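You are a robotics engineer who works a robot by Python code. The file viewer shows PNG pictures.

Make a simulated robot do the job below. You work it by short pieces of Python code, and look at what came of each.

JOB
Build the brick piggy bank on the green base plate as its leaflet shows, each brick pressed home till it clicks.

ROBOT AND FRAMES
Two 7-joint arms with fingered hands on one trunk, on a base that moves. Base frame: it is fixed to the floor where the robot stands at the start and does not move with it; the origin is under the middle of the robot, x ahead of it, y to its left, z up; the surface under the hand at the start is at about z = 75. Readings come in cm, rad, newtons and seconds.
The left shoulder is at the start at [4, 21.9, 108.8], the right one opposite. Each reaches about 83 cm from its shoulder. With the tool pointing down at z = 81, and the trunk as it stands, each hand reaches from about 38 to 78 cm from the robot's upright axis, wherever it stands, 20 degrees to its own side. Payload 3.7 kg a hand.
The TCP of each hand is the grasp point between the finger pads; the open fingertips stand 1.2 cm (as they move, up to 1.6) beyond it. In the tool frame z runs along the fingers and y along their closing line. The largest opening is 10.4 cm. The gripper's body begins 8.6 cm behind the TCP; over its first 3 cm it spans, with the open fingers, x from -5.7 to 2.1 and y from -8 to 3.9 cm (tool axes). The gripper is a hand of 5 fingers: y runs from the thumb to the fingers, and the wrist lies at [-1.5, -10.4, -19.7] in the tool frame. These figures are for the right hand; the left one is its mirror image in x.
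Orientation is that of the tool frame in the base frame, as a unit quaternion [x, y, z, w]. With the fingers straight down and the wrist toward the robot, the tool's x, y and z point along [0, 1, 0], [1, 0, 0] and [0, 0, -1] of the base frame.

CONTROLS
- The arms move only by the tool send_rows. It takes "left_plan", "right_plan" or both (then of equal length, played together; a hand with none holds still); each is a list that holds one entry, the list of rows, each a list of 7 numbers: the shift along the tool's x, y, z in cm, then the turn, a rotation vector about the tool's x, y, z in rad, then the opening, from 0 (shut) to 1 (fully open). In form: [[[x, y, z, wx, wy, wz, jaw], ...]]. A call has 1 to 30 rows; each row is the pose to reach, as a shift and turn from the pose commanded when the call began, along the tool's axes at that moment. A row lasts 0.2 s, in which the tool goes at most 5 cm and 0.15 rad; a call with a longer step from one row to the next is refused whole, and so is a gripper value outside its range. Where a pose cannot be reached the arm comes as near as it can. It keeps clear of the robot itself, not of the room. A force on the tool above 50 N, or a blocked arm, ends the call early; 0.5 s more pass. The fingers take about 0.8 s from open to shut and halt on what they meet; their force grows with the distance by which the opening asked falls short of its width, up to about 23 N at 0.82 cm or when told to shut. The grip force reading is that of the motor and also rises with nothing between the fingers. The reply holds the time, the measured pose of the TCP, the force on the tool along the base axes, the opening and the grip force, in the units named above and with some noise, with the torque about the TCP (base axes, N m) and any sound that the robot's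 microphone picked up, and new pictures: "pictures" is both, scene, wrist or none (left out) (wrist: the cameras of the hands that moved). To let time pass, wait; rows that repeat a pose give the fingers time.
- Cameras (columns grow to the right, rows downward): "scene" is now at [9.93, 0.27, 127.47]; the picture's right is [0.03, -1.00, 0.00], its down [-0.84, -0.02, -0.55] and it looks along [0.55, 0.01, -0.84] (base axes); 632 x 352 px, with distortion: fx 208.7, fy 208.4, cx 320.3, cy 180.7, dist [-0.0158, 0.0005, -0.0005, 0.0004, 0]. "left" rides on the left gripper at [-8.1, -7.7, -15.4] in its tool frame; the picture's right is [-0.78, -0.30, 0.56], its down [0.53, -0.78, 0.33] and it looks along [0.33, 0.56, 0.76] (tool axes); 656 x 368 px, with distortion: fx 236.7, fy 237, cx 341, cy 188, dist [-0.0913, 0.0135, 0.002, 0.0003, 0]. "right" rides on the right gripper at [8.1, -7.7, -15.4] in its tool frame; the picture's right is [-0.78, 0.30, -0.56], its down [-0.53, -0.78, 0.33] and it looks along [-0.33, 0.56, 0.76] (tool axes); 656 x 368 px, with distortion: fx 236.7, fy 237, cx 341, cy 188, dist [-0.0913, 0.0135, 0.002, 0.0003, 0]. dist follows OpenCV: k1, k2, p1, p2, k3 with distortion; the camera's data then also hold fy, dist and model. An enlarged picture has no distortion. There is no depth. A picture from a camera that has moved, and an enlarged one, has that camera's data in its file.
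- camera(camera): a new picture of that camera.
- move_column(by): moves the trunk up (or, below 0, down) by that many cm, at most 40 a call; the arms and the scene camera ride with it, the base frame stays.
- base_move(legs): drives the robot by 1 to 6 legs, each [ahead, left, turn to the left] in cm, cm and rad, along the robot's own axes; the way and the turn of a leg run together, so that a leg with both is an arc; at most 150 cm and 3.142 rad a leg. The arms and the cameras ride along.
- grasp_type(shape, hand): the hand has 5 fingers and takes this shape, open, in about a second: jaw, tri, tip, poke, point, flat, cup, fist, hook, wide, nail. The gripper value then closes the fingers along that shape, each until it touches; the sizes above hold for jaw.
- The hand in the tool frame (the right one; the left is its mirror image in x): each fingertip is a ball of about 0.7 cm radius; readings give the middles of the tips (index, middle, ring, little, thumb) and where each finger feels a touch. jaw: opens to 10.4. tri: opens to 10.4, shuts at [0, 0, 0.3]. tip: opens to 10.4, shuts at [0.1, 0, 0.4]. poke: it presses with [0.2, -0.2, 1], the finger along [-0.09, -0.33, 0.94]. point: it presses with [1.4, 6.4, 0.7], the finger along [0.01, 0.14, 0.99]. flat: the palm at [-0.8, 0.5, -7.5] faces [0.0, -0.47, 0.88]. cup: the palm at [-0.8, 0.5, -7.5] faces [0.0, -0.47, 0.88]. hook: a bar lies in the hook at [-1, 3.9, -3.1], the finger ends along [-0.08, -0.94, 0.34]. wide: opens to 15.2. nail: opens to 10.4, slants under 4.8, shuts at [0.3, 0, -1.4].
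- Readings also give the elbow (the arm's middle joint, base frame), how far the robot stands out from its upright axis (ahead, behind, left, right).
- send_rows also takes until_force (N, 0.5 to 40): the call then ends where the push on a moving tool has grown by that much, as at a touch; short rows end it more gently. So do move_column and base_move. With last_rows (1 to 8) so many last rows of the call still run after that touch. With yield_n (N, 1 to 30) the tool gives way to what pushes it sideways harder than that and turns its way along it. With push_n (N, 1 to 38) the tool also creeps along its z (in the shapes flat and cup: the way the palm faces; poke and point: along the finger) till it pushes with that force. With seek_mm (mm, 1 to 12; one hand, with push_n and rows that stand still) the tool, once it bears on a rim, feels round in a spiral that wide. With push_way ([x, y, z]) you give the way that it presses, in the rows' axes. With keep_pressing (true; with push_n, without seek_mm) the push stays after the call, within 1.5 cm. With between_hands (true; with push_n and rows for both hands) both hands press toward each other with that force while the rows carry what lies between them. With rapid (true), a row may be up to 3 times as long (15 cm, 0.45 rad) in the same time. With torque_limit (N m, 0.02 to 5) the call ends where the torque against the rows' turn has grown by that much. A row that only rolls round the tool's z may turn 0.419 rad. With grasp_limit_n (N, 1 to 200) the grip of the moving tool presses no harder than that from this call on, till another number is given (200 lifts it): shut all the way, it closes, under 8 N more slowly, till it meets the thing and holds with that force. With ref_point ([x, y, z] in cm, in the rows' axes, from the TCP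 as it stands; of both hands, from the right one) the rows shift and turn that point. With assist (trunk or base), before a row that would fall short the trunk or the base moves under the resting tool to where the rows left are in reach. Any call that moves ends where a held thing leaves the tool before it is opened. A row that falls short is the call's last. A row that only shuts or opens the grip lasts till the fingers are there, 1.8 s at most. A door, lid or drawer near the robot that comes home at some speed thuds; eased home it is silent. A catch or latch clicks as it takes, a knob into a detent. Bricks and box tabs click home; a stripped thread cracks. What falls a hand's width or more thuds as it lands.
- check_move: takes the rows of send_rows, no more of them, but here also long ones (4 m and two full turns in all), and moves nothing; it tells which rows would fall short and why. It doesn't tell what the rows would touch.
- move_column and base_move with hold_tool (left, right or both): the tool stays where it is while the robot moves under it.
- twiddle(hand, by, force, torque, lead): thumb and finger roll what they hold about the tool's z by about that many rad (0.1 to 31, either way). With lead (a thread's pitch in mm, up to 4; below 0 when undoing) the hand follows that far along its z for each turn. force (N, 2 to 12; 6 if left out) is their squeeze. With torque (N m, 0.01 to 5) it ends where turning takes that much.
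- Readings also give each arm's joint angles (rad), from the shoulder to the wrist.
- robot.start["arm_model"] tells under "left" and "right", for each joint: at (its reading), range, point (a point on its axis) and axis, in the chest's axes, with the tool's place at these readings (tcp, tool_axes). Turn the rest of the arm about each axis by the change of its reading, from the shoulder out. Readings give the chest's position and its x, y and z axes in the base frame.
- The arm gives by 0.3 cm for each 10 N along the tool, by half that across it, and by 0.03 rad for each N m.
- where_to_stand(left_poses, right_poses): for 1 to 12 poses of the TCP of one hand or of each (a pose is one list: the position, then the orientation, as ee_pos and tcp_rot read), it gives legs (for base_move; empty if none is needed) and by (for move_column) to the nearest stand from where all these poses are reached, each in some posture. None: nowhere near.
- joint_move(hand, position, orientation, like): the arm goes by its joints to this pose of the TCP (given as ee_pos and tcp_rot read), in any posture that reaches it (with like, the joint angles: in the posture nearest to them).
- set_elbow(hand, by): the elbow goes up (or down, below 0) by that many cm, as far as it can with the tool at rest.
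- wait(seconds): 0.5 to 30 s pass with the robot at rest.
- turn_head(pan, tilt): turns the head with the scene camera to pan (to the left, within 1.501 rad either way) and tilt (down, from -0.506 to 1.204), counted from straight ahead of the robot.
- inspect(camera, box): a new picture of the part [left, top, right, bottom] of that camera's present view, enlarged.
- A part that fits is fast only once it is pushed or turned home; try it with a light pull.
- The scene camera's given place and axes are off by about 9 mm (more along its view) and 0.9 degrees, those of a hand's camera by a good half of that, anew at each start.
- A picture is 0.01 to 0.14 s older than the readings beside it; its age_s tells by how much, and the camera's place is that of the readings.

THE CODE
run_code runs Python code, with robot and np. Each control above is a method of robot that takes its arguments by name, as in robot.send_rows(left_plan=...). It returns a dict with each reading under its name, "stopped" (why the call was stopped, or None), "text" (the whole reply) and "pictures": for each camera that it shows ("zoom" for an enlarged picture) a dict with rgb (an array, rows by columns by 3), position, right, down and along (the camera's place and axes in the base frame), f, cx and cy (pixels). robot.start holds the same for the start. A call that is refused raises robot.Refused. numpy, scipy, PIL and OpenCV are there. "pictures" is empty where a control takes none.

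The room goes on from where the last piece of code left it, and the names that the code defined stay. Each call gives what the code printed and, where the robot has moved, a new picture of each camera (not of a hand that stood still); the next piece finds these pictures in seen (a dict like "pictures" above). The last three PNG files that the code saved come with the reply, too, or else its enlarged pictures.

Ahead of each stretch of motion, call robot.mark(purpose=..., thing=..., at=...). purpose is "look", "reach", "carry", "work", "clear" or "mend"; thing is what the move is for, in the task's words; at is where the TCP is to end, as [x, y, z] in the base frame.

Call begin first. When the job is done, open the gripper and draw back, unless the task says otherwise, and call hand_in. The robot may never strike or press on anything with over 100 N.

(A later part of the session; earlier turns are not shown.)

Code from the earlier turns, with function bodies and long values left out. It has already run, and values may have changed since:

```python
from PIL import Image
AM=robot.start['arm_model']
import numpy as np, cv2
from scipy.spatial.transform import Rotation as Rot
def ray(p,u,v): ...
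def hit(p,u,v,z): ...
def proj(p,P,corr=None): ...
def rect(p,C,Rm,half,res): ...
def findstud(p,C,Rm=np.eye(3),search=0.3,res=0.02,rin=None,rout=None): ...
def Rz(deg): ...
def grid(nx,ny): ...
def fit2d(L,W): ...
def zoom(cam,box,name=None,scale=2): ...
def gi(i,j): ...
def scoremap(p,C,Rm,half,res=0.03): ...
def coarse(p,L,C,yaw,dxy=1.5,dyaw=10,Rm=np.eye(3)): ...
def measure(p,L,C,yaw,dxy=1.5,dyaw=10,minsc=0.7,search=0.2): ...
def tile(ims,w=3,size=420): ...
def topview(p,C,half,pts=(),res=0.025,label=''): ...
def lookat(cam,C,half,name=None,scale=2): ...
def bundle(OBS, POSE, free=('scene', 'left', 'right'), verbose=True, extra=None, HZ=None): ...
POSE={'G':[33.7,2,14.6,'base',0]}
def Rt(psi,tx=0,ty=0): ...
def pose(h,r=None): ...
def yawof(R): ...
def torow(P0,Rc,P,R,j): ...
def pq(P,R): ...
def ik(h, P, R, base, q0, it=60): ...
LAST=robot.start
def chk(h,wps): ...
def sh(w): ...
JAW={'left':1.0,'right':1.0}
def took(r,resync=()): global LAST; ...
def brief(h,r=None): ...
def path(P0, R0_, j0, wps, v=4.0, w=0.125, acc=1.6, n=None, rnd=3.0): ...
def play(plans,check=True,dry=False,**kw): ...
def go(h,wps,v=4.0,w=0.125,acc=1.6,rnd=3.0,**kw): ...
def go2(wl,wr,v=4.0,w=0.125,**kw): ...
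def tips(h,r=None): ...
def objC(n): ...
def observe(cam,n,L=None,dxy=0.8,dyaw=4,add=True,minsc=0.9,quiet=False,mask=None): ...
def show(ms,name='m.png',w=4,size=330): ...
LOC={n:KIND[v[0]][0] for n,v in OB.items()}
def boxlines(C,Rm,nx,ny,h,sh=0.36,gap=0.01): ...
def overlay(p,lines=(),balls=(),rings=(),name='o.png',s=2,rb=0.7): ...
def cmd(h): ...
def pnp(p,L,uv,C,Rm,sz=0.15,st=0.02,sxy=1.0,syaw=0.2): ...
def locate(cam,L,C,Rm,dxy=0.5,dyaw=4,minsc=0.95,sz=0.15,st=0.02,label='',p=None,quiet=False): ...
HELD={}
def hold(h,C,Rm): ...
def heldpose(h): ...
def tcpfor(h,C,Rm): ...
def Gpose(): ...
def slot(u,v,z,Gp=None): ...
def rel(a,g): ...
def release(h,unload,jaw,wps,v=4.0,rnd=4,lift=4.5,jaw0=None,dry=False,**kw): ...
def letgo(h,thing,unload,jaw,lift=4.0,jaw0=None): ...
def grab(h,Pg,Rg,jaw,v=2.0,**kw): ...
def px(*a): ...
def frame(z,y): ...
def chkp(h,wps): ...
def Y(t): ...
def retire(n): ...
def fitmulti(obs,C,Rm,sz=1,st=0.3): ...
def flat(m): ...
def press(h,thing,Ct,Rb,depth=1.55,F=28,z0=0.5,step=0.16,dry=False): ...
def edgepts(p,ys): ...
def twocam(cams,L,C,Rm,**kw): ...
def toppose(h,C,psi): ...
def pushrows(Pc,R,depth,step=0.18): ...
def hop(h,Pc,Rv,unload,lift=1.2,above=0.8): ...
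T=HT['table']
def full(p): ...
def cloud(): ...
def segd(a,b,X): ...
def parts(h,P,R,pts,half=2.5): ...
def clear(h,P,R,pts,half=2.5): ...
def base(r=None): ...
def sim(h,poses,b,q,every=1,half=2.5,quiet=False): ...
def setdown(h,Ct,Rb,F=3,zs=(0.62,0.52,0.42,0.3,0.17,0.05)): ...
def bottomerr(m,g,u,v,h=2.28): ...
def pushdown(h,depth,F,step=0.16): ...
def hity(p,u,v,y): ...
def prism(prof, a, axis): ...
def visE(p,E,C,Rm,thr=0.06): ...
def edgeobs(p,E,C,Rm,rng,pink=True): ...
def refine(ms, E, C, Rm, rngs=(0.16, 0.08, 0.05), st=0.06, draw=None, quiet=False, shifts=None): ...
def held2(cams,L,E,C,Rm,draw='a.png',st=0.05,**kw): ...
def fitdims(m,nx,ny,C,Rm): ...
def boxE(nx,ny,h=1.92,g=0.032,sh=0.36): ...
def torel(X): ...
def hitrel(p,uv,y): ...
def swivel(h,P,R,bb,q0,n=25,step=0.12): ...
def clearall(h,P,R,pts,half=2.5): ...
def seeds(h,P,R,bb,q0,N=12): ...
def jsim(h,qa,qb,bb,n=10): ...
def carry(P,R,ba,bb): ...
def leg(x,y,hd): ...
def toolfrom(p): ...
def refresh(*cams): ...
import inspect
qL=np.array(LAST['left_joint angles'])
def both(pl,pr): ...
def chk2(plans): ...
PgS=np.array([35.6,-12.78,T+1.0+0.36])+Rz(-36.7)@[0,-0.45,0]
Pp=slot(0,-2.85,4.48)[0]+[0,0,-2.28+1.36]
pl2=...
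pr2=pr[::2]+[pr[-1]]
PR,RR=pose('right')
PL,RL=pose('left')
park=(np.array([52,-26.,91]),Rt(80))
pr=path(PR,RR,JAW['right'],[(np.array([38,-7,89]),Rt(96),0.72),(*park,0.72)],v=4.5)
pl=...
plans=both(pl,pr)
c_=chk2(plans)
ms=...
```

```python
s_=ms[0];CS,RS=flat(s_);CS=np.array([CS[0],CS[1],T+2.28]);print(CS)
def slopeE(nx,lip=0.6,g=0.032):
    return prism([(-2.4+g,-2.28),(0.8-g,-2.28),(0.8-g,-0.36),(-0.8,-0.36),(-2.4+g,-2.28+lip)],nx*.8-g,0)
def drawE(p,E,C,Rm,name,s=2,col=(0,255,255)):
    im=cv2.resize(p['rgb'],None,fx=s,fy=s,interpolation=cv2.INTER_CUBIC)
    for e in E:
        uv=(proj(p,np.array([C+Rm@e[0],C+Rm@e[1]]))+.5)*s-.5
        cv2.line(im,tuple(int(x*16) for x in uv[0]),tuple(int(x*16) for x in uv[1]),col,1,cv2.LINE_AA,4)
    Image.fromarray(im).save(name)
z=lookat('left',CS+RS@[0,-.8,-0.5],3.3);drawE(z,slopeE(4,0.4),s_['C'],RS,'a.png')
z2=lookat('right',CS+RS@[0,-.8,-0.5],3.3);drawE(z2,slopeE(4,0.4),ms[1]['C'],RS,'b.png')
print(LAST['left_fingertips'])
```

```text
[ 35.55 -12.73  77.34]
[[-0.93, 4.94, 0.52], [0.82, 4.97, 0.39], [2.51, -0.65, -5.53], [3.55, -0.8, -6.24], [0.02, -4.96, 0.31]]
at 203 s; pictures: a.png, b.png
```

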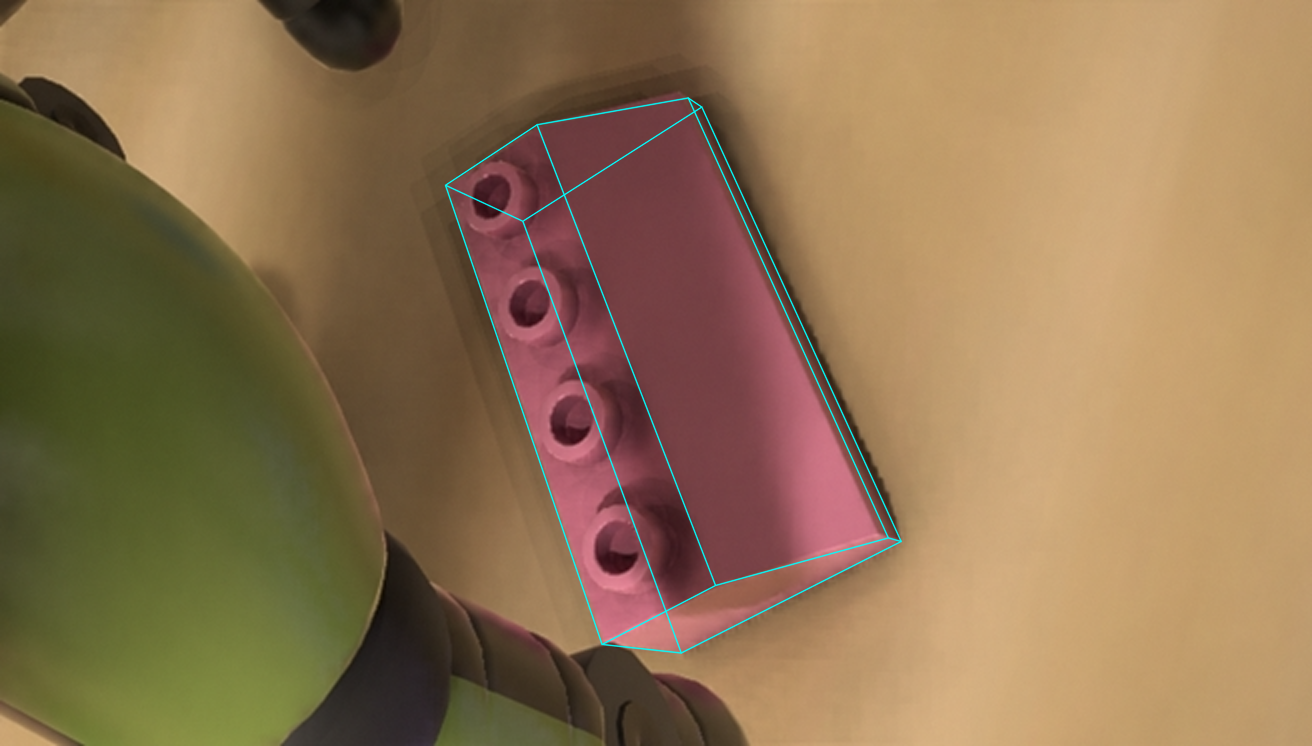

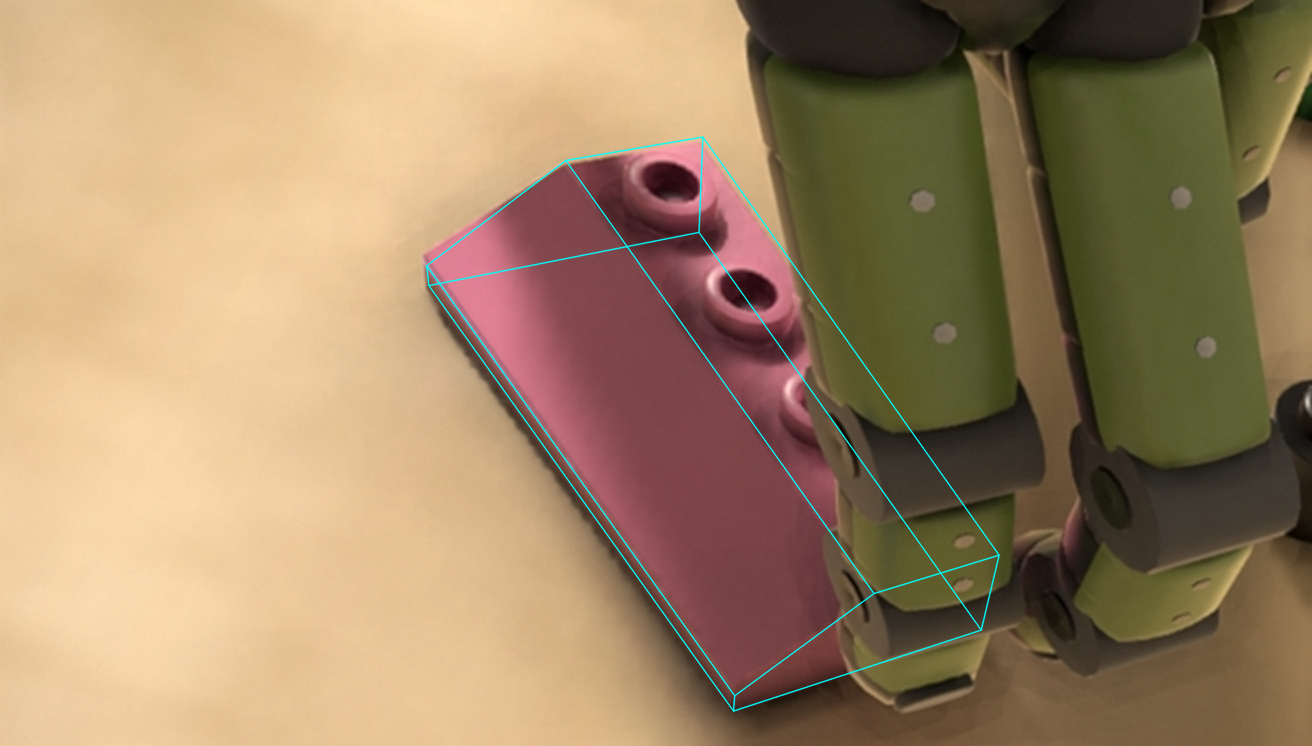

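```python
ES=slopeE(4,0.58)
Rg=Rt(-36.8);Pg=np.array([CS[0],CS[1],T+0.97+0.37])+RS@[0.1,-0.55,0]
r=grab('left',Pg,Rg,0.76,v=2.0)
refresh('left','right')
s_=locate('left',LOC['S'],CS,RS,label='S',st=0.02,quiet=True)
print(s_['C'],np.degrees(Rot.from_matrix(s_['R']).as_rotvec()))
hold('left',s_['C'],s_['R']);print(HELD['left'],Pg,LAST['left_fingertips'])
z=lookat('left',CS+RS@[0,-.8,-0.5],4.2);drawE(z,ES,s_['C'],s_['R'],'a.png')
```

```text
t 206.1 left [ 35.35 -13.08  76.31] yaw -36.9 z-axis [-0. -0. -1.] F [-0.3, 0.2, 0.9] T [0.0, -0.01, 0.01] w 5.52 grip 22.9 stop None {'left_touch': [[-0.8, 3.17, 0.36], [0.85, 3.18, 0.43], None, None, [0.01, -3.17, 0.3]], "left joints allow a turn about the tool's z of": [1.92, -0.873]}
[ 35.68 -12.7   77.3 ] [ -0.07  -0.21 -37.25]
(array([ 0.54, -0.1 , -0.79]), array([[-0.,  1.,  0.],
       [ 1.,  0., -0.],
       [-0.,  0., -1.]])) [ 35.3  -13.23  76.4 ] [[-0.81, 3.55, 0.49], [0.85, 3.53, 0.39], [2.39, -0.72, -5.99], [3.6, -0.72, -6.67], [0.01, -3.81, 0.31]]
at 206 s; pictures: scene, left, a.png
```

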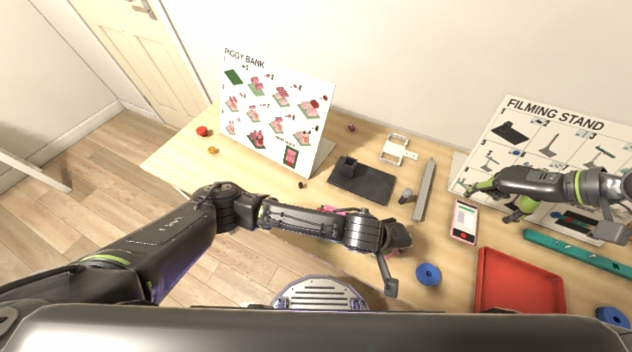

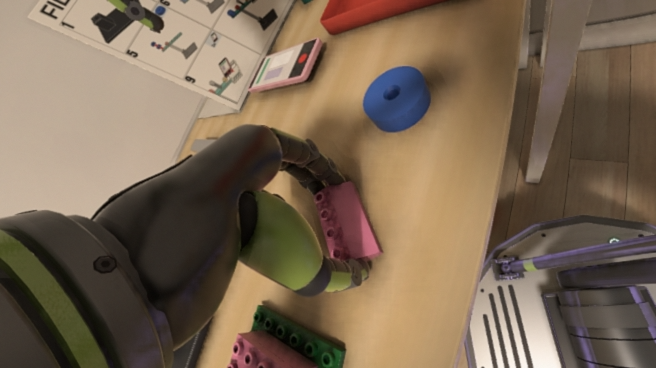

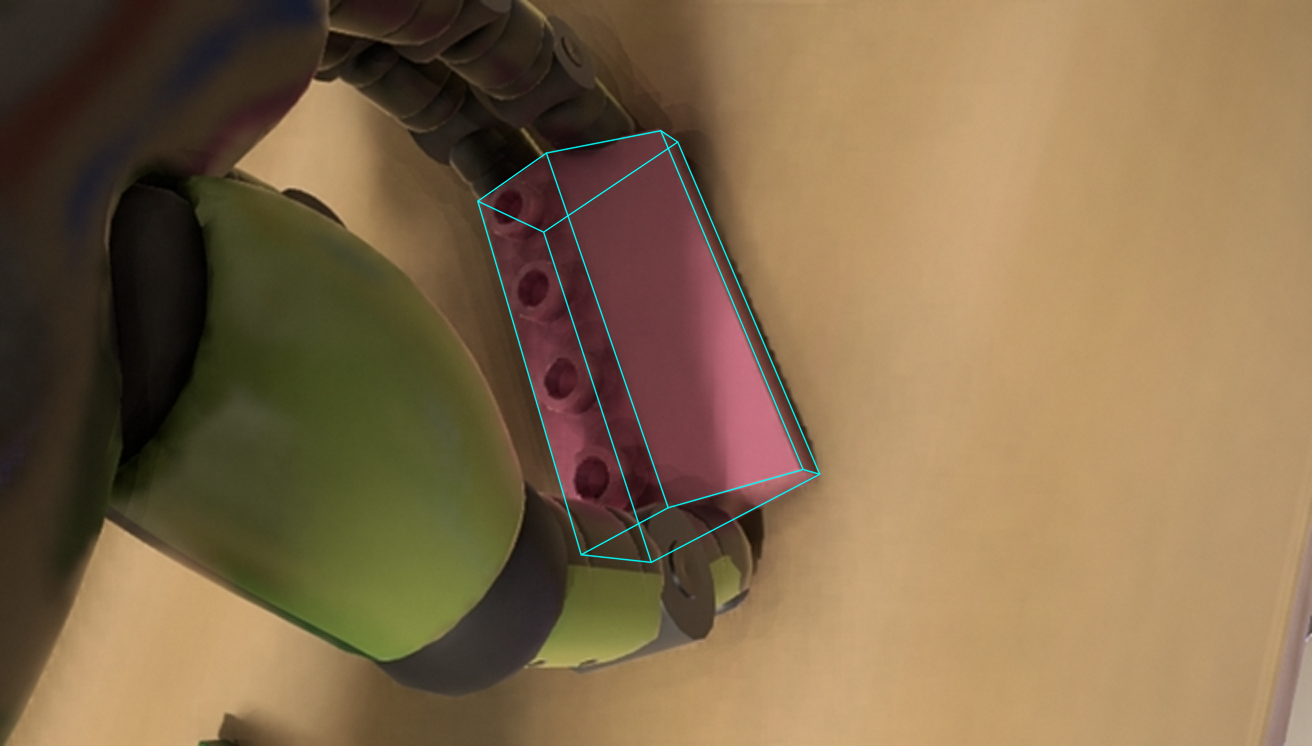

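```python
Ct,Rb=slot(0,-2.4,4.48)
Ph,Rh=tcpfor('left',Ct+Rb@[0,-0.35,0.85],Rb)
robot.mark(purpose='carry',thing='pink 2x4 slope brick',at=[float(v) for v in tcpfor('left',Ct,Rb)[0]])
P,R=pose('left')
r=go('left',[(P+[0,0,2.5],R,0),(np.array([35.6,-9,82.5]),Rt(-12),0),(Ph+Rb@[0,-1.2,1.6],Rh,0),(Ph,Rh,0)],v=3.2,rnd=1.8)
refresh('left','right','scene')
C_,R_=heldpose('left')
m,g=held2(['left','right'],LOC['S'],ES,C_,R_)
```

```text
t 208.7 left [34.72 -1.14 80.44] yaw 16.6 z-axis [-0.01  0.   -1.  ] F [-0.7, 0.8, -0.9] T [0.01, -0.02, 0.03] w 5.41 grip 23.2 stop None {'left_touch': [[-0.82, 3.06, 0.39], [0.98, 3.06, 0.29], None, None, [-0.01, -3.14, 0.35]], "left joints allow a turn about the tool's z of": [4.363, -0.349]}
left 4 14 G [33.69  1.94 76.05] 16.35; right 4 23 G [33.74  1.85 76.11] 16.56;   edges [157, 123] median res 1.18 moved [-0.01 -0.02  0.02] [ 0.7  0.2 -0.1]
rel [-0.04 -2.69  5.25] [1.19 0.2  0.07]
at 209 s; pictures: scene, left, a.png
```

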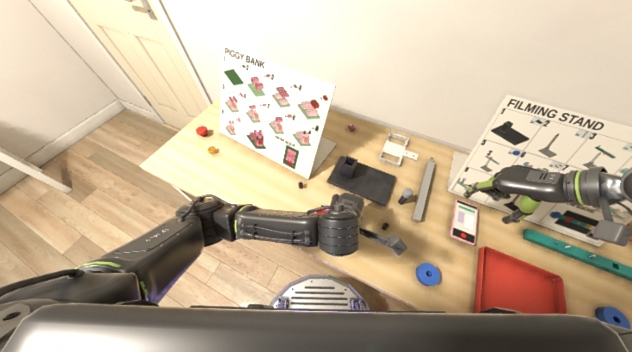

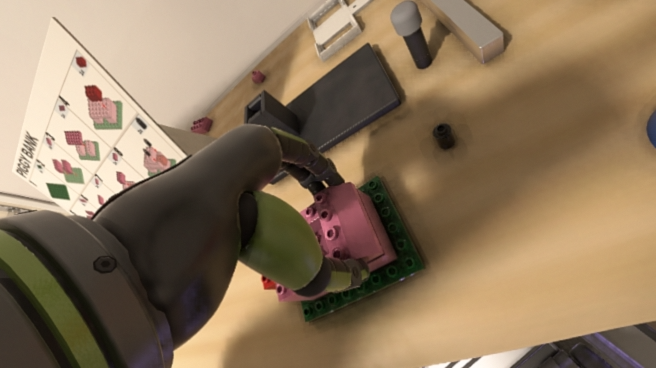

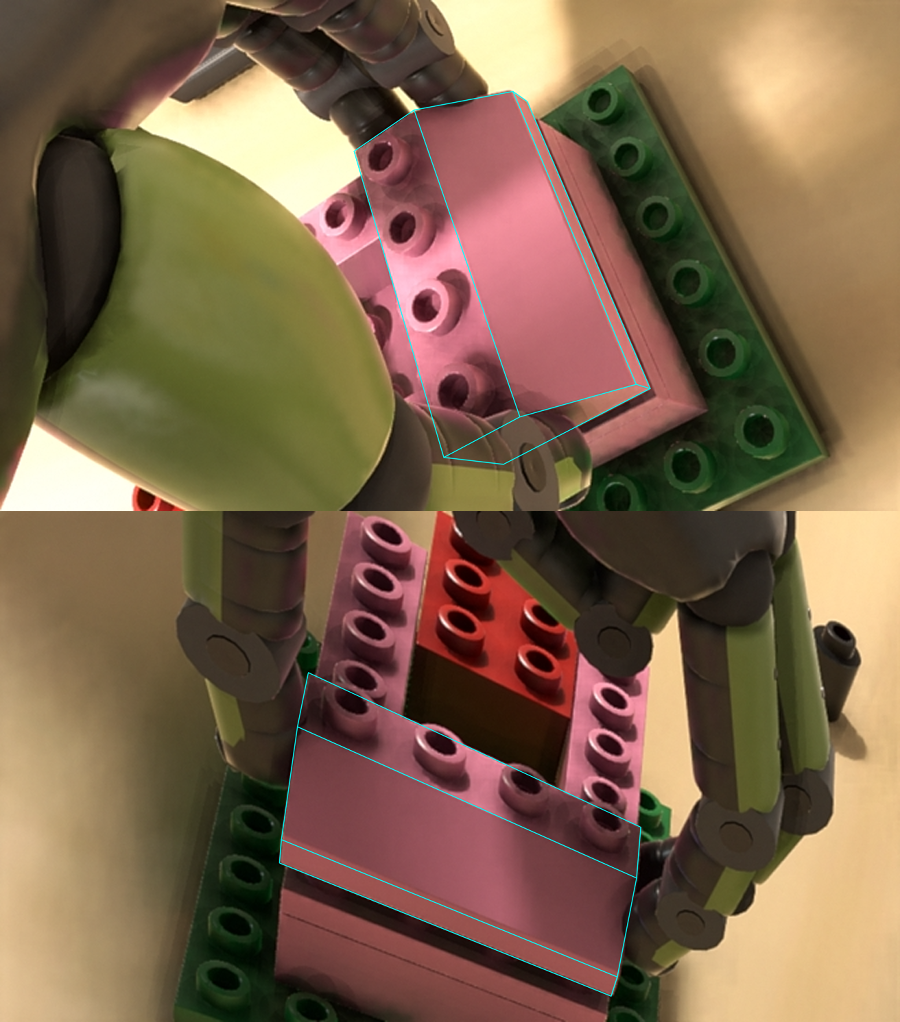

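```python
for lip in (0.64,0.72,0.8):
    print(lip);m,g=held2(['left','right'],LOC['S'],slopeE(4,lip),C_,R_,draw='a%d.png'%int(lip*100) if lip==0.72 else None)
```

```text
0.64
left 4 14 G [33.69  1.94 76.05] 16.35; right 4 23 G [33.74  1.85 76.11] 16.57;   edges [158, 149] median res 1.19 moved [-0.01 -0.02  0.02] [ 0.6  0.2 -0.1]
rel [-0.04 -2.69  5.25] [1.06 0.21 0.05]
0.72
left 4 14 G [33.69  1.94 76.05] 16.35; right 4 23 G [33.74  1.85 76.11] 16.56;   edges [155, 150] median res 0.93 moved [-0.02 -0.04  0.03] [ 1.   0.2 -0.1]
rel [-0.05 -2.7   5.26] [1.39 0.15 0.11]
0.8
left 4 14 G [33.69  1.94 76.05] 16.36; right 4 23 G [33.74  1.85 76.11] 16.57;   edges [156, 150] median res 1.04 moved [-0.01 -0.05  0.04] [1.3 0.4 0. ]
rel [-0.05 -2.72  5.27] [1.78 0.24 0.17]
at 209 s; pictures: a72.png
```

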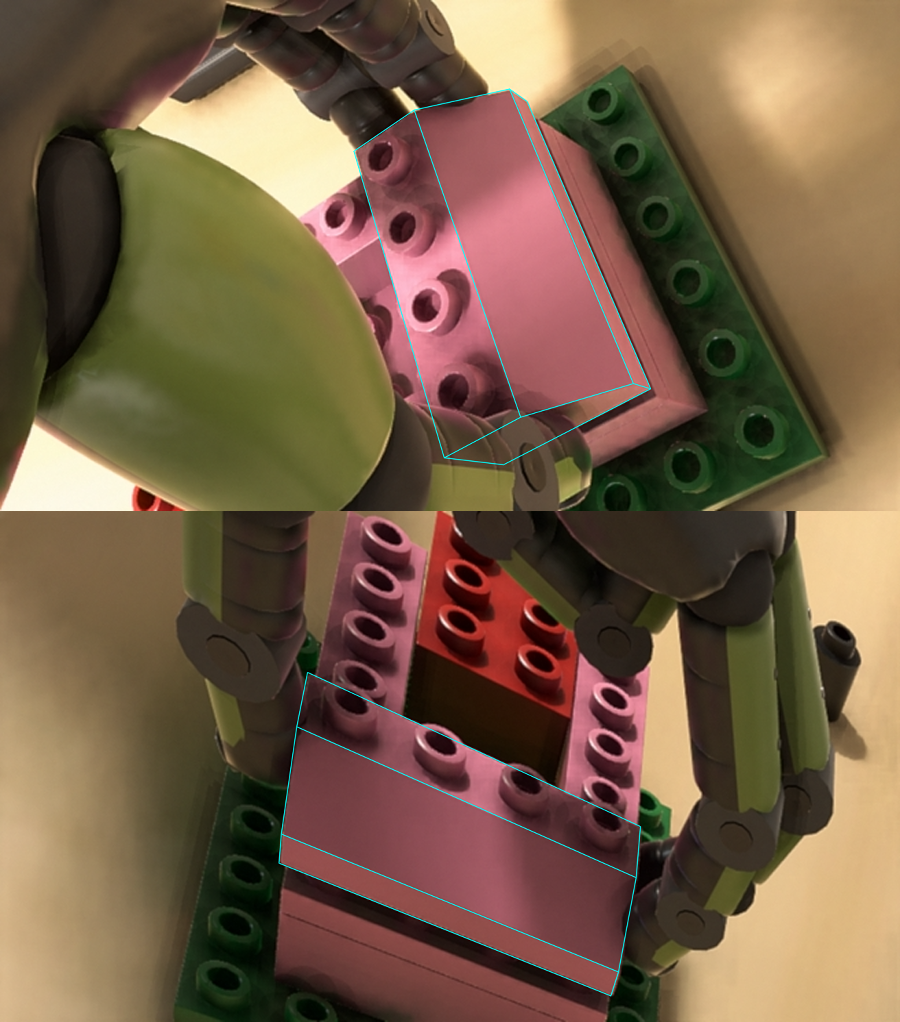

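```python
ES=slopeE(4,0.72)
m,g=held2(['left','right'],LOC['S'],ES,C_,R_,draw=None)
hold('left',m['C'],m['R'])
Ct,Rb=slot(0,-2.42,4.48,Gp=flat(g))
r=setdown('left',Ct,Rb)
refresh('left','right')
C_,R_=heldpose('left')
m,g=held2(['left','right'],LOC['S'],ES,C_,R_);bottomerr(m,g,0,-2.4)
```

```text
left 4 14 G [33.69  1.94 76.05] 16.36; right 4 23 G [33.74  1.85 76.11] 16.57;   edges [156, 149] median res 0.90 moved [-0.01 -0.04  0.03] [ 1.   0.2 -0. ]
rel [-0.05 -2.7   5.27] [1.41 0.14 0.12]
t 210.5 left [34.8  -0.88 80.08] yaw 16.7 z-axis [ 0.   -0.03 -1.  ] F [-0.2, 0.7, -0.6] T [0.0, -0.04, -0.01] w 5.41 grip 23.7 stop stopped in row 6 (left hand): the force on the tool changed by as much as was asked; the commanded pose now lies on the row's line, as far along as the tool got {'left_touch': [[-0.77, 3.06, 0.38], [0.96, 3.2, 0.41], None, None, [0.18, -3.21, 0.33]], "left joints allow a turn about the tool's z of": [4.363, -0.349], 'stopped in row 6 (left hand)': "the force on the tool changed by as much as was asked; the commanded pose now lies on the row's line, as far along as the tool got"}
left 4 15 G [33.85  1.96 76.13] 16.36; right 4 21 G [33.75  1.85 76.13] 16.48;   edges [157, 149] median res 0.95 moved [-0.01 -0.04  0.02] [0.5 0.  0.1]
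rel [ 0.06 -2.45  4.85] [ 0.3   0.08 -0.8 ]
  bottom error [ 0.06 -0.04]
at 210 s; pictures: scene, left, a.png
```

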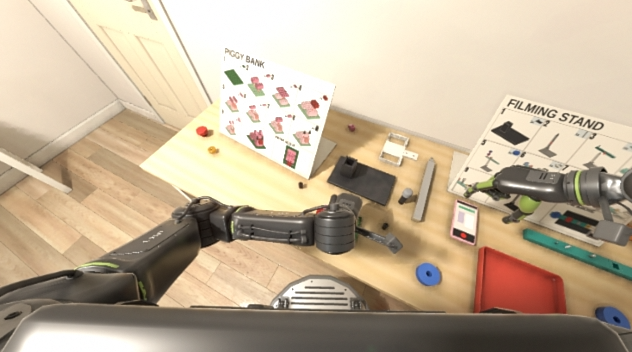

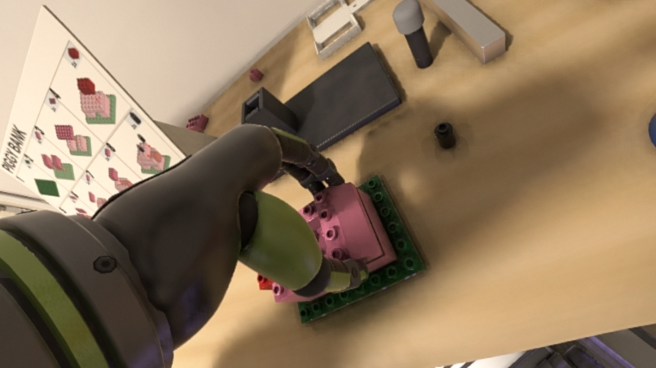

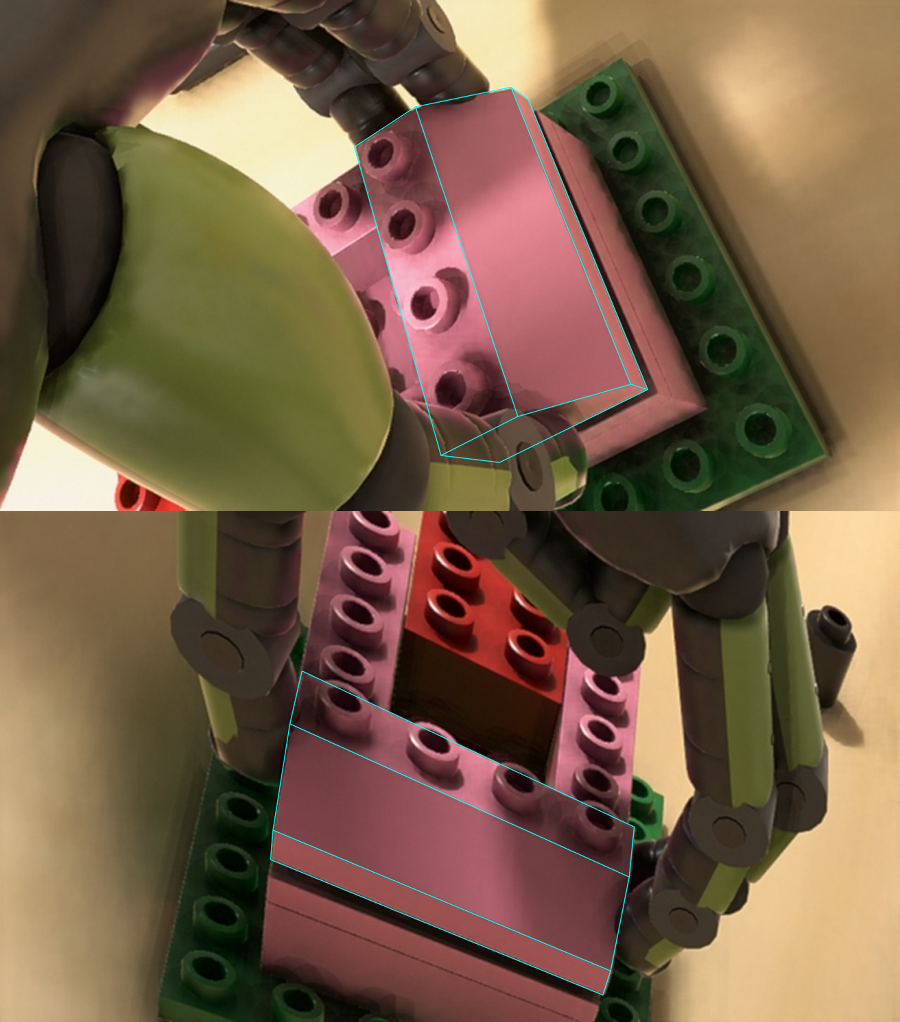

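```python
hold('left',m['C'],m['R'])
def fixpush(h,Ct,Rb,depth,F,step=0.16,up=0.02):
    Pe,Re=tcpfor(h,Ct,Rb);P,R=pose(h);P0=np.array([Pe[0],Pe[1],P[2]])
    robot.mark(purpose='work',thing=THING,at=[float(v) for v in Pe])
    return play({h:[(P0+[0,0,up],Re,JAW[h]),(P0-[0,0,0.08],Re,JAW[h])]+[(P0-[0,0,z],Re,JAW[h]) for z in np.arange(0.22,depth+1e-6,step)]},until_force=F)
THING='pink 2x4 slope brick'
Ct,Rb=slot(0,-2.4,4.48,Gp=flat(g))
r=fixpush('left',Ct,Rb,2.2,30)
refresh('left','right')
C_,R_=heldpose('left')
m,g=held2(['left','right'],LOC['S'],ES,C_,R_);bottomerr(m,g,0,-2.4)
```

```text
t 213.8 left [34.69 -0.89 79.21] yaw 17.5 z-axis [ 0.02 -0.03 -1.  ] F [-1.8, 2.6, 25.7] T [0.05, 0.12, 0.02] w 5.45 grip 23.2 stop None {'left_touch': [[-0.75, 3.06, 0.39], [1.06, 3.02, 0.14], None, None, [0.21, -3.41, 0.24]], "left joints allow a turn about the tool's z of": [4.363, -0.524], 'heard': 'click'}
left 4 14 G [33.78  1.95 76.06] 15.93; held not found
  edges [154] median res 0.54 moved [-0.04 -0.09  0.09] [0.7 0.8 0.5]
rel [ 0.01 -2.42  4.43] [ 0.83 -0.26 -0.15]
  bottom error [0.02 0.02]
at 214 s; pictures: scene, left, a.png
```

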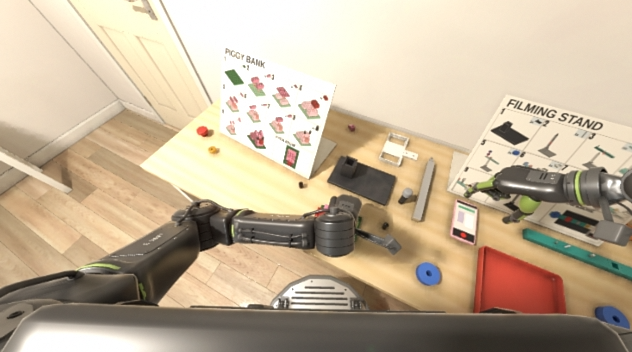

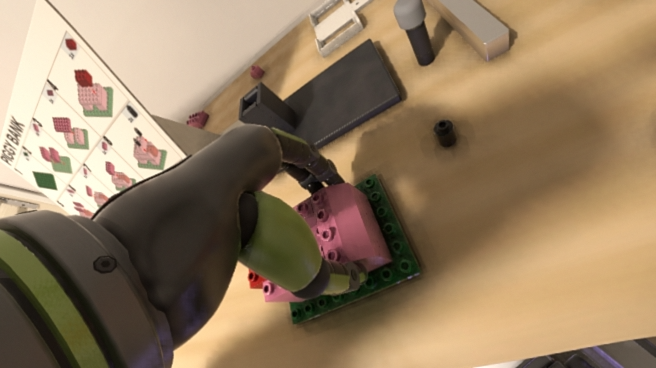

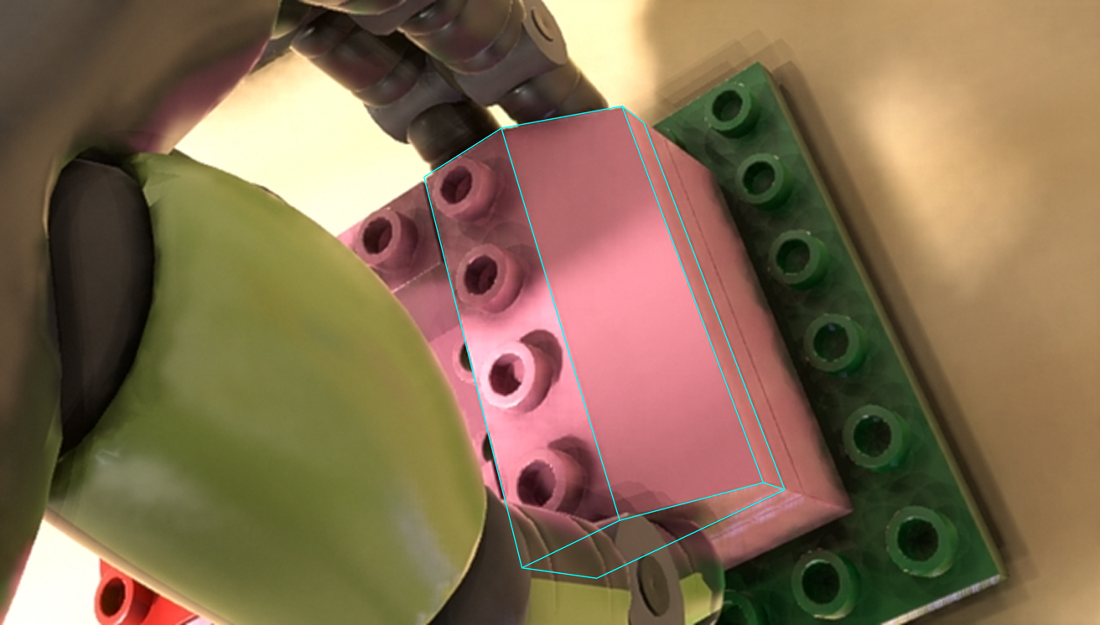

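```python
LPARK=(np.array([20.8,28.3,96.0]),Rt(-20))
robot.mark(purpose='clear',thing='pink 2x4 slope brick',at=[20.8,28.3,96.0])
wl=[(np.array([30,8,90.]),Rt(-3),0.6),(*LPARK,0.4)]
print(chkp('left',[(pose('left')[0]+[0,0,5],pose('left')[1])]+[(a,b) for a,b,c in wl]))
r=release('left',1.3,0.78,wl,v=4.5,lift=4.5,jaw0=0.0) if False else release('left',1.3,0.78,wl,v=4.5,lift=4.5)
refresh('left','right','scene')
LG=np.array(LOC['G']);keep=~((np.abs(LG[:,2]-2.56)<.1)&(LG[:,1]<-1.6))
LOC['G']=np.r_[LG[keep],[[u,-2.4,4.48] for u in(-2.4,-.8,.8,2.4)]]
gs={}
for cam in ['scene','right','left']:
    g=locate(cam,LOC['G'],*Gpose(),label='G',st=0.004,quiet=True);gs[cam]=g
    if g: print(cam,len(g['L']),g['C'],np.degrees(np.arctan2(g['R'][1,0],g['R'][0,0])))
z=lookat('scene',Gpose()[0]+[0,0,3],6,'a.png');z=lookat('right',Gpose()[0]+[0,0,3],6,'b.png')
```

```text
every row is in reach /4
t 218.4 left [20.61 28.5  95.84] yaw -19.8 z-axis [-0.02 -0.   -1.  ] F [0.7, 0.1, 0.9] T [0.01, -0.02, -0.02] w 4.13 grip 0.1 stop None {"left joints allow a turn about the tool's z of": [3.316, -0.698]}
scene 35 [33.6   2.   76.12] 16.040172313743007
right 39 [33.85  1.79 76.  ] 16.02344412146174
left 31 [33.68  2.09 75.95] 15.968049060458373
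at 218 s; pictures: scene, left, a.png, b.png
```

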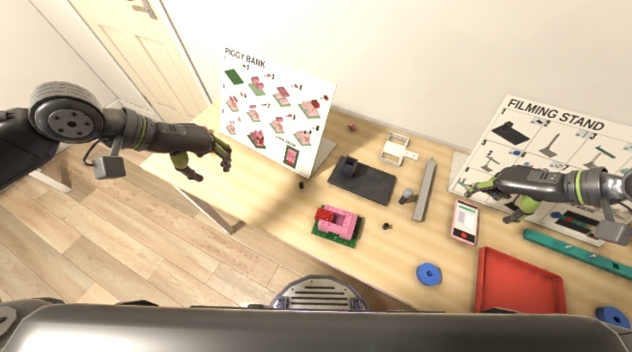

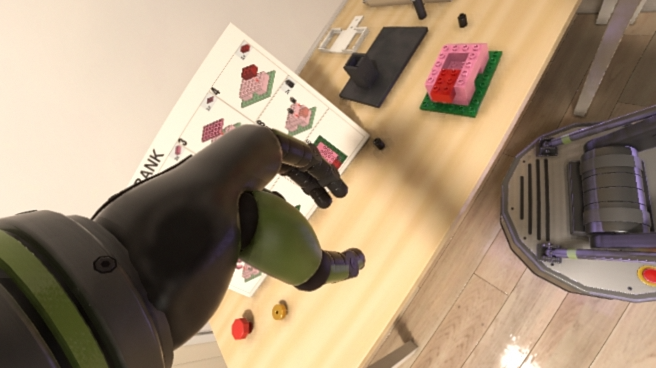

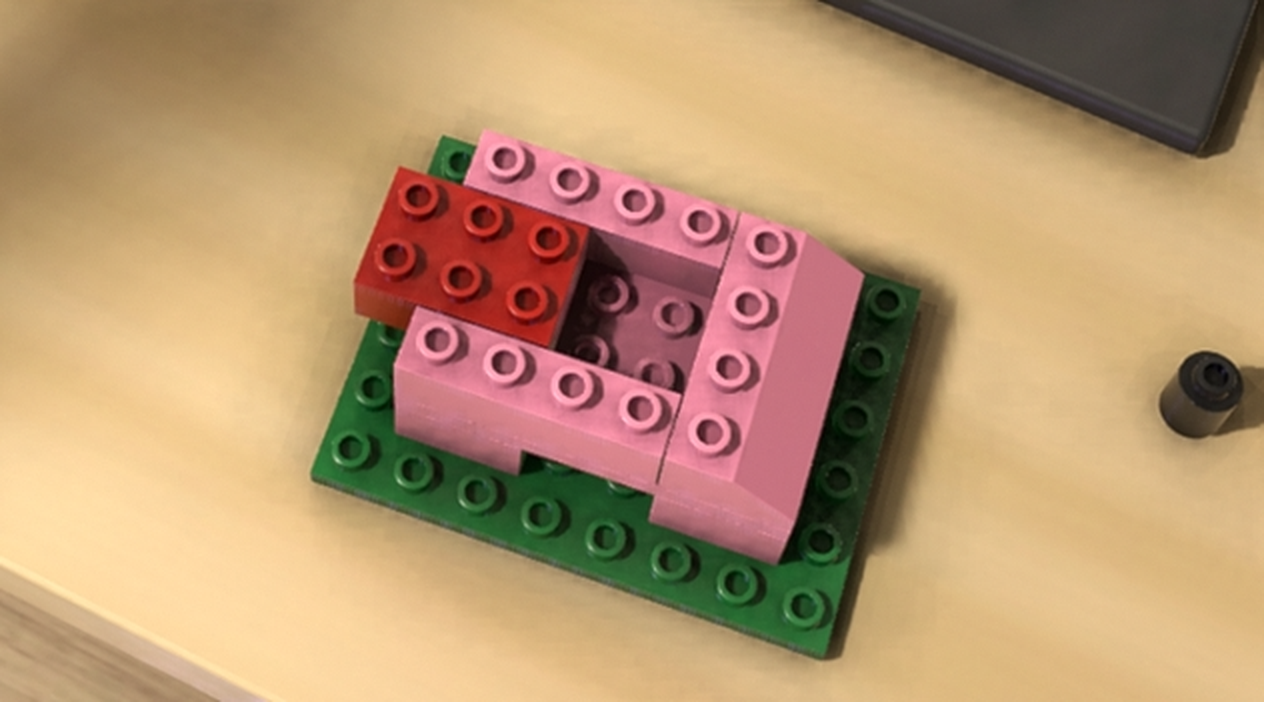

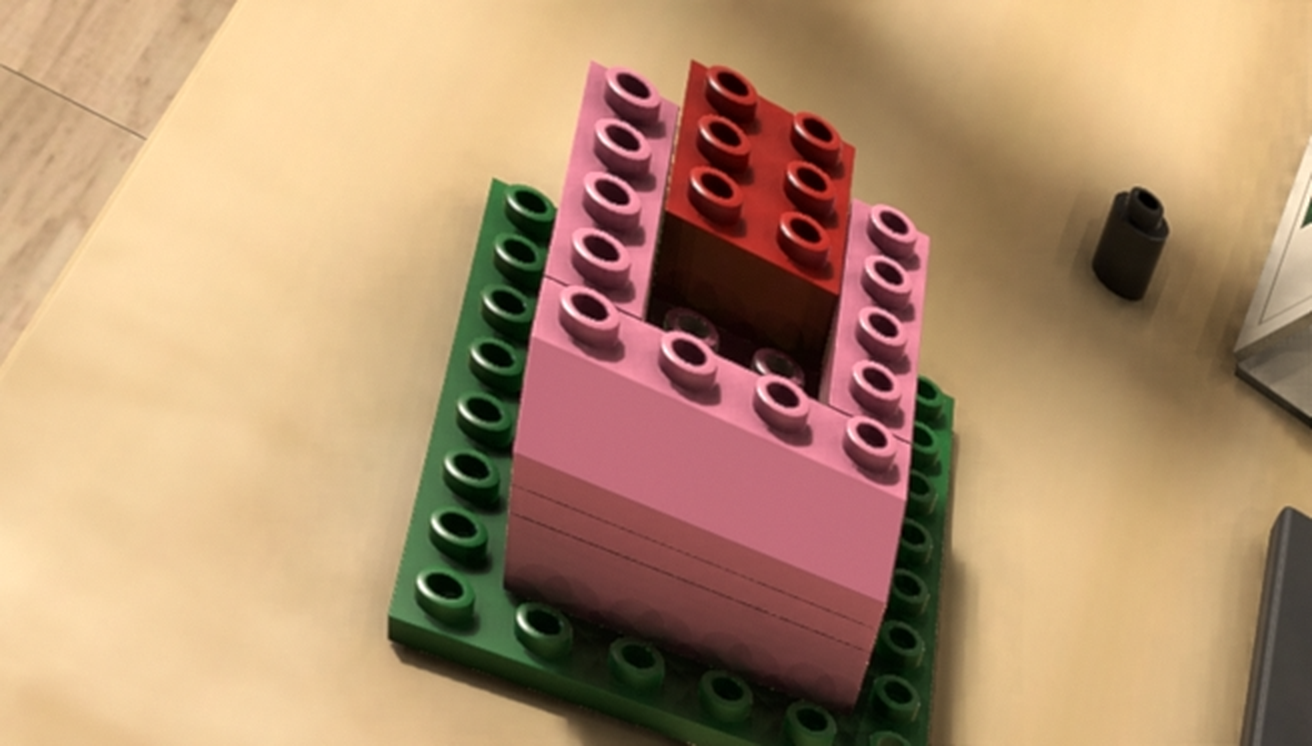

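```python
POSE['G'][:3]=[33.7,1.98,16.02]
b0=base();qR=np.array(LAST['right_joint angles']);print(b0,qR)
PgC=np.array([69.36,39.97,T+1.05+0.38])
for st in [(17.35,18.69,45),(17,12,45),(17.5,10,40)]:
    bb=(*st,b0[3]);P1,R1=carry(*pose('right'),b0,bb);print('STAND',st,P1,yawof(R1))
    wps=[(np.array([69.5,19,85]),Rt(82,0,2),0.8),(np.array([69.8,30,81.5]),Rt(76,0,2),0.8),(PgC+[0,-0.5,3.4],Rt(71,0,1),0.8),(PgC,Rt(71),0.8)]
    o=sim('right',[(a,b_) for a,b_,c in path(P1,R1,0.7,wps,v=4)],bb,qR,every=2)
```

```text
(4.86, -12.0, np.float64(34.562524648881826), 115.12) [ 1.86  1.91 -1.94  2.15  1.8  -0.99 -0.64]
STAND (17.35, 18.69, 45) [66.27 13.56 91.  ] 90.17565116054135
1 [68.  16.5 87.8] 86 [ 1.83  1.76 -2.06  2.08  1.73 -0.81 -0.52] 0.0 elb [ 55. -19. 113.] (np.float64(6.4), 'palm', 'wall')
3 [69.6 22.8 83.8] 80 [ 1.76  1.49 -2.18  1.98  1.57 -0.55 -0.19] 0.0 elb [ 61. -13. 115.] (np.float64(2.1), 'cam', 'leaflet')
5 [69.8 30.4 81.5] 76 [ 1.69  1.2  -2.21  1.89  1.26 -0.43  0.32] 0.0 elb [ 65.  -6. 116.] (np.float64(2.0), 'cam', 'leaflet')
7 [69.4 38.1 80. ] 72 [ 1.58  0.95 -2.11  1.76  1.01 -0.48  0.72] 0.0 elb [ 67.   2. 114.] (np.float64(1.2), 'palm', 'wall')
9 [69.4 40.  76.5] 71 [ 1.47  0.87 -2.07  1.67  0.88 -0.47  0.84] 0.0 elb [ 67.   5. 112.] (np.float64(1.1), 'palm', 'wall')
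STAND (17, 12, 45) [65.92  6.87 91.  ] 90.17565116054135
1 [66.8  9.8 89.5] 88 [ 1.84  1.78 -2.01  2.12  1.75 -0.87 -0.53] 0.0 elb [ 54. -26. 113.] (np.float64(8.9), 'palm', 'wall')
3 [68.8 16.7 86.2] 84 [ 1.79  1.5  -2.12  2.    1.64 -0.63 -0.27] 0.0 elb [ 60. -20. 115.] (np.float64(5.5), 'palm', 'wall')
5 [69.6 24.  83.4] 79 [ 1.72  1.21 -2.17  1.88  1.45 -0.48  0.11] 0.0 elb [ 65. -13. 116.] (np.float64(1.4), 'cam', 'leaflet')
7 [69.7 31.7 81.2] 75 [ 1.63  0.95 -2.13  1.72  1.23 -0.44  0.49] 0.0 elb [ 67.  -4. 115.] (np.float64(2.0), 'palm', 'wall')
9 [69.4 39.  79.4] 71 [ 1.54  0.72 -2.07  1.54  1.11 -0.48  0.71] 0.0 elb [ 67.   3. 114.] (np.float64(1.1), 'palm', 'wall')
11 [69.4 40.  76.5] 71 [ 1.47  0.66 -2.06  1.46  1.03 -0.46  0.77] 0.0 elb [ 66.   5. 112.] (np.float64(1.1), 'palm', 'wall')
STAND (17.5, 10, 40) [65.79  0.62 91.  ] 85.17565116054135
1 [66.6  4.5 89.7] 85 [ 1.84  1.75 -2.01  2.13  1.74 -0.87 -0.51] 0.0 elb [ 52. -31. 113.] (np.float64(9.9), 'palm', 'wall')
3 [68.1 12.  87.3] 83 [ 1.8   1.46 -2.1   2.03  1.65 -0.66 -0.28] 0.0 elb [ 59. -25. 115.] (np.float64(7.1), 'palm', 'wall')
5 [69.4 19.4 84.9] 82 [ 1.73  1.17 -2.13  1.88  1.59 -0.52 -0.07] 0.0 elb [ 64. -17. 116.] (np.float64(4.4), 'palm', 'wall')
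7 [69.7 27.1 82.4] 78 [ 1.66  0.91 -2.13  1.72  1.4  -0.44  0.28] 0.0 elb [ 66.  -9. 116.] (np.float64(1.5), 'cam', 'leaflet')
9 [69.6 34.8 80.7] 73 [ 1.58  0.66 -2.09  1.53  1.27 -0.45  0.54] 0.0 elb [ 66.  -1. 114.] (np.float64(1.6), 'palm', 'wall')
11 [69.4 39.8 77.5] 71 [ 1.49  0.48 -2.07  1.33  1.2  -0.45  0.64] 0.0 elb [ 65.   4. 112.] (np.float64(1.1), 'palm', 'wall')
12 [69.4 40.  76.5] 71 [ 1.47  0.46 -2.07  1.31  1.18 -0.44  0.65] 0.0 elb [ 65.   5. 111.] (np.float64(1.1), 'palm', 'wall')
at 218 s; pictures: none, as the robot has not moved
```

```python
bb=(17.35,18.69,45,b0[3]);q0=np.array([1.55,0.9,-2.1,1.7,1.0,-0.48,0.7])
def cl(P,R,bb,q0,half=4,h='right'):
    q,e,pts=ik(h,np.array(P),R,bb,q0,150);return np.round(q,2),round(e,4),clearall(h,np.array(P),R,pts,half)
for P,R,n in [((67.8,41,80.2),Rt(85,0,4),'old'),((69.6,28,81),Rt(86,0,4),'old'),((68.9,33,80.7),Rt(85.5,0,4),'old'),(PgC,Rt(71),'71'),(PgC,Rt(75),'75'),(PgC,Rt(75,0,-3),'75 -3'),(PgC,Rt(71,0,-4),'71 -4'),(PgC+[0,0,3],Rt(75,0,-3),'75 -3 up'),(PgC+[0,-3,3.5],Rt(78,0,-1),'78 -1'),(PgC+[0,-6,3.5],Rt(82,0,1),'82')]:
    print(n,P,*cl(P,R,bb,q0))
```

```text
old (67.8, 41, 80.2) [ 1.67  0.83 -2.24  1.63  1.65 -0.33  0.06] 0.0 {'upper': 8.5, 'fore': 2.7, 'wrist': 2.5, 'palm': 2.0, 'cam': 2.7, 'fing': 4.8, 'thumb': 7.8}
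old (69.6, 28, 81) [ 1.76  1.23 -2.31  1.82  1.84 -0.4  -0.39] 0.0 {'upper': 13.2, 'fore': 3.0, 'wrist': 2.9, 'palm': 2.5, 'cam': 3.3, 'fing': 5.3, 'thumb': 8.2}
old (68.9, 33, 80.7) [ 1.74  1.07 -2.31  1.77  1.75 -0.34 -0.18] 0.0 {'upper': 10.7, 'fore': 2.9, 'wrist': 2.8, 'palm': 2.3, 'cam': 3.1, 'fing': 5.1, 'thumb': 8.1}
71 [69.36 39.97 76.49] [ 1.46  0.87 -2.06  1.67  0.88 -0.47  0.83] 0.0 {'upper': 8.9, 'fore': 5.2, 'wrist': 3.3, 'palm': 0.9, 'cam': 4.0, 'fing': 2.3, 'thumb': 7.4}
75 [69.36 39.97 76.49] [ 1.49  0.86 -2.1   1.65  0.98 -0.41  0.69] 0.0 {'upper': 8.8, 'fore': 4.5, 'wrist': 2.9, 'palm': 0.9, 'cam': 4.2, 'fing': 2.7, 'thumb': 7.2}
75 -3 [69.36 39.97 76.49] [ 1.48  0.86 -2.08  1.67  0.86 -0.47  0.77] 0.0 {'upper': 8.8, 'fore': 5.3, 'wrist': 3.5, 'palm': 1.3, 'cam': 3.8, 'fing': 2.9, 'thumb': 7.2}
71 -4 [69.36 39.97 76.49] [ 1.45  0.86 -2.04  1.7   0.75 -0.55  0.9 ] 0.0 {'upper': 8.9, 'fore': 4.7, 'wrist': 4.0, 'palm': 1.3, 'cam': 3.4, 'fing': 2.5, 'thumb': 7.4}
75 -3 up [69.36 39.97 79.49] [ 1.56  0.89 -2.09  1.73  0.94 -0.51  0.72] 0.0 {'upper': 8.9, 'fore': 5.4, 'wrist': 3.5, 'palm': 1.3, 'cam': 2.3, 'fing': 2.9, 'thumb': 7.2}
78 -1 [69.36 36.97 79.99] [ 1.62  0.98 -2.16  1.77  1.09 -0.43  0.54] 0.0 {'upper': 9.6, 'fore': 4.8, 'wrist': 3.4, 'palm': 1.6, 'cam': 2.4, 'fing': 3.5, 'thumb': 7.5}
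82 [69.36 33.97 79.99] [ 1.71  1.04 -2.29  1.79  1.37 -0.33  0.21] 0.0001 {'upper': 10.3, 'fore': 3.9, 'wrist': 3.1, 'palm': 1.9, 'cam': 3.0, 'fing': 4.3, 'thumb': 7.7}
at 218 s; pictures: none, as the robot has not moved
```

```python
retire('G')
robot.mark(purpose='reach',thing='pink 2x4 brick',at=[float(v) for v in PgC])
r=robot.base_move(legs=[leg(17.3,18.0,45)]);took(r)
print(r['stopped'],base());brief('right')
refresh('right')
mC=locate('right',LOC['C'],objC('C'),Rz(POSE['C'][2]),label='C',st=0.004,quiet=True,dxy=0.8)
print(mC['C'],np.degrees(np.arctan2(mC['R'][1,0],mC['R'][0,0])),len(mC['L']));show([mC])
```

```text
None (17.03, 18.31, np.float64(45.10533790050396), 115.13)
t 220.4 right [65.86 12.98 91.11] yaw 90.2 z-axis [ 0. -0. -1.] F [-0.1, 1.2, -0.7] T [-0.07, 0.0, 0.0] w 7.56 grip 0.1 stop None {}
[69.34 39.9  77.2 ] 71.09602863655476 8
at 220 s; pictures: scene, right, left, m.png
```

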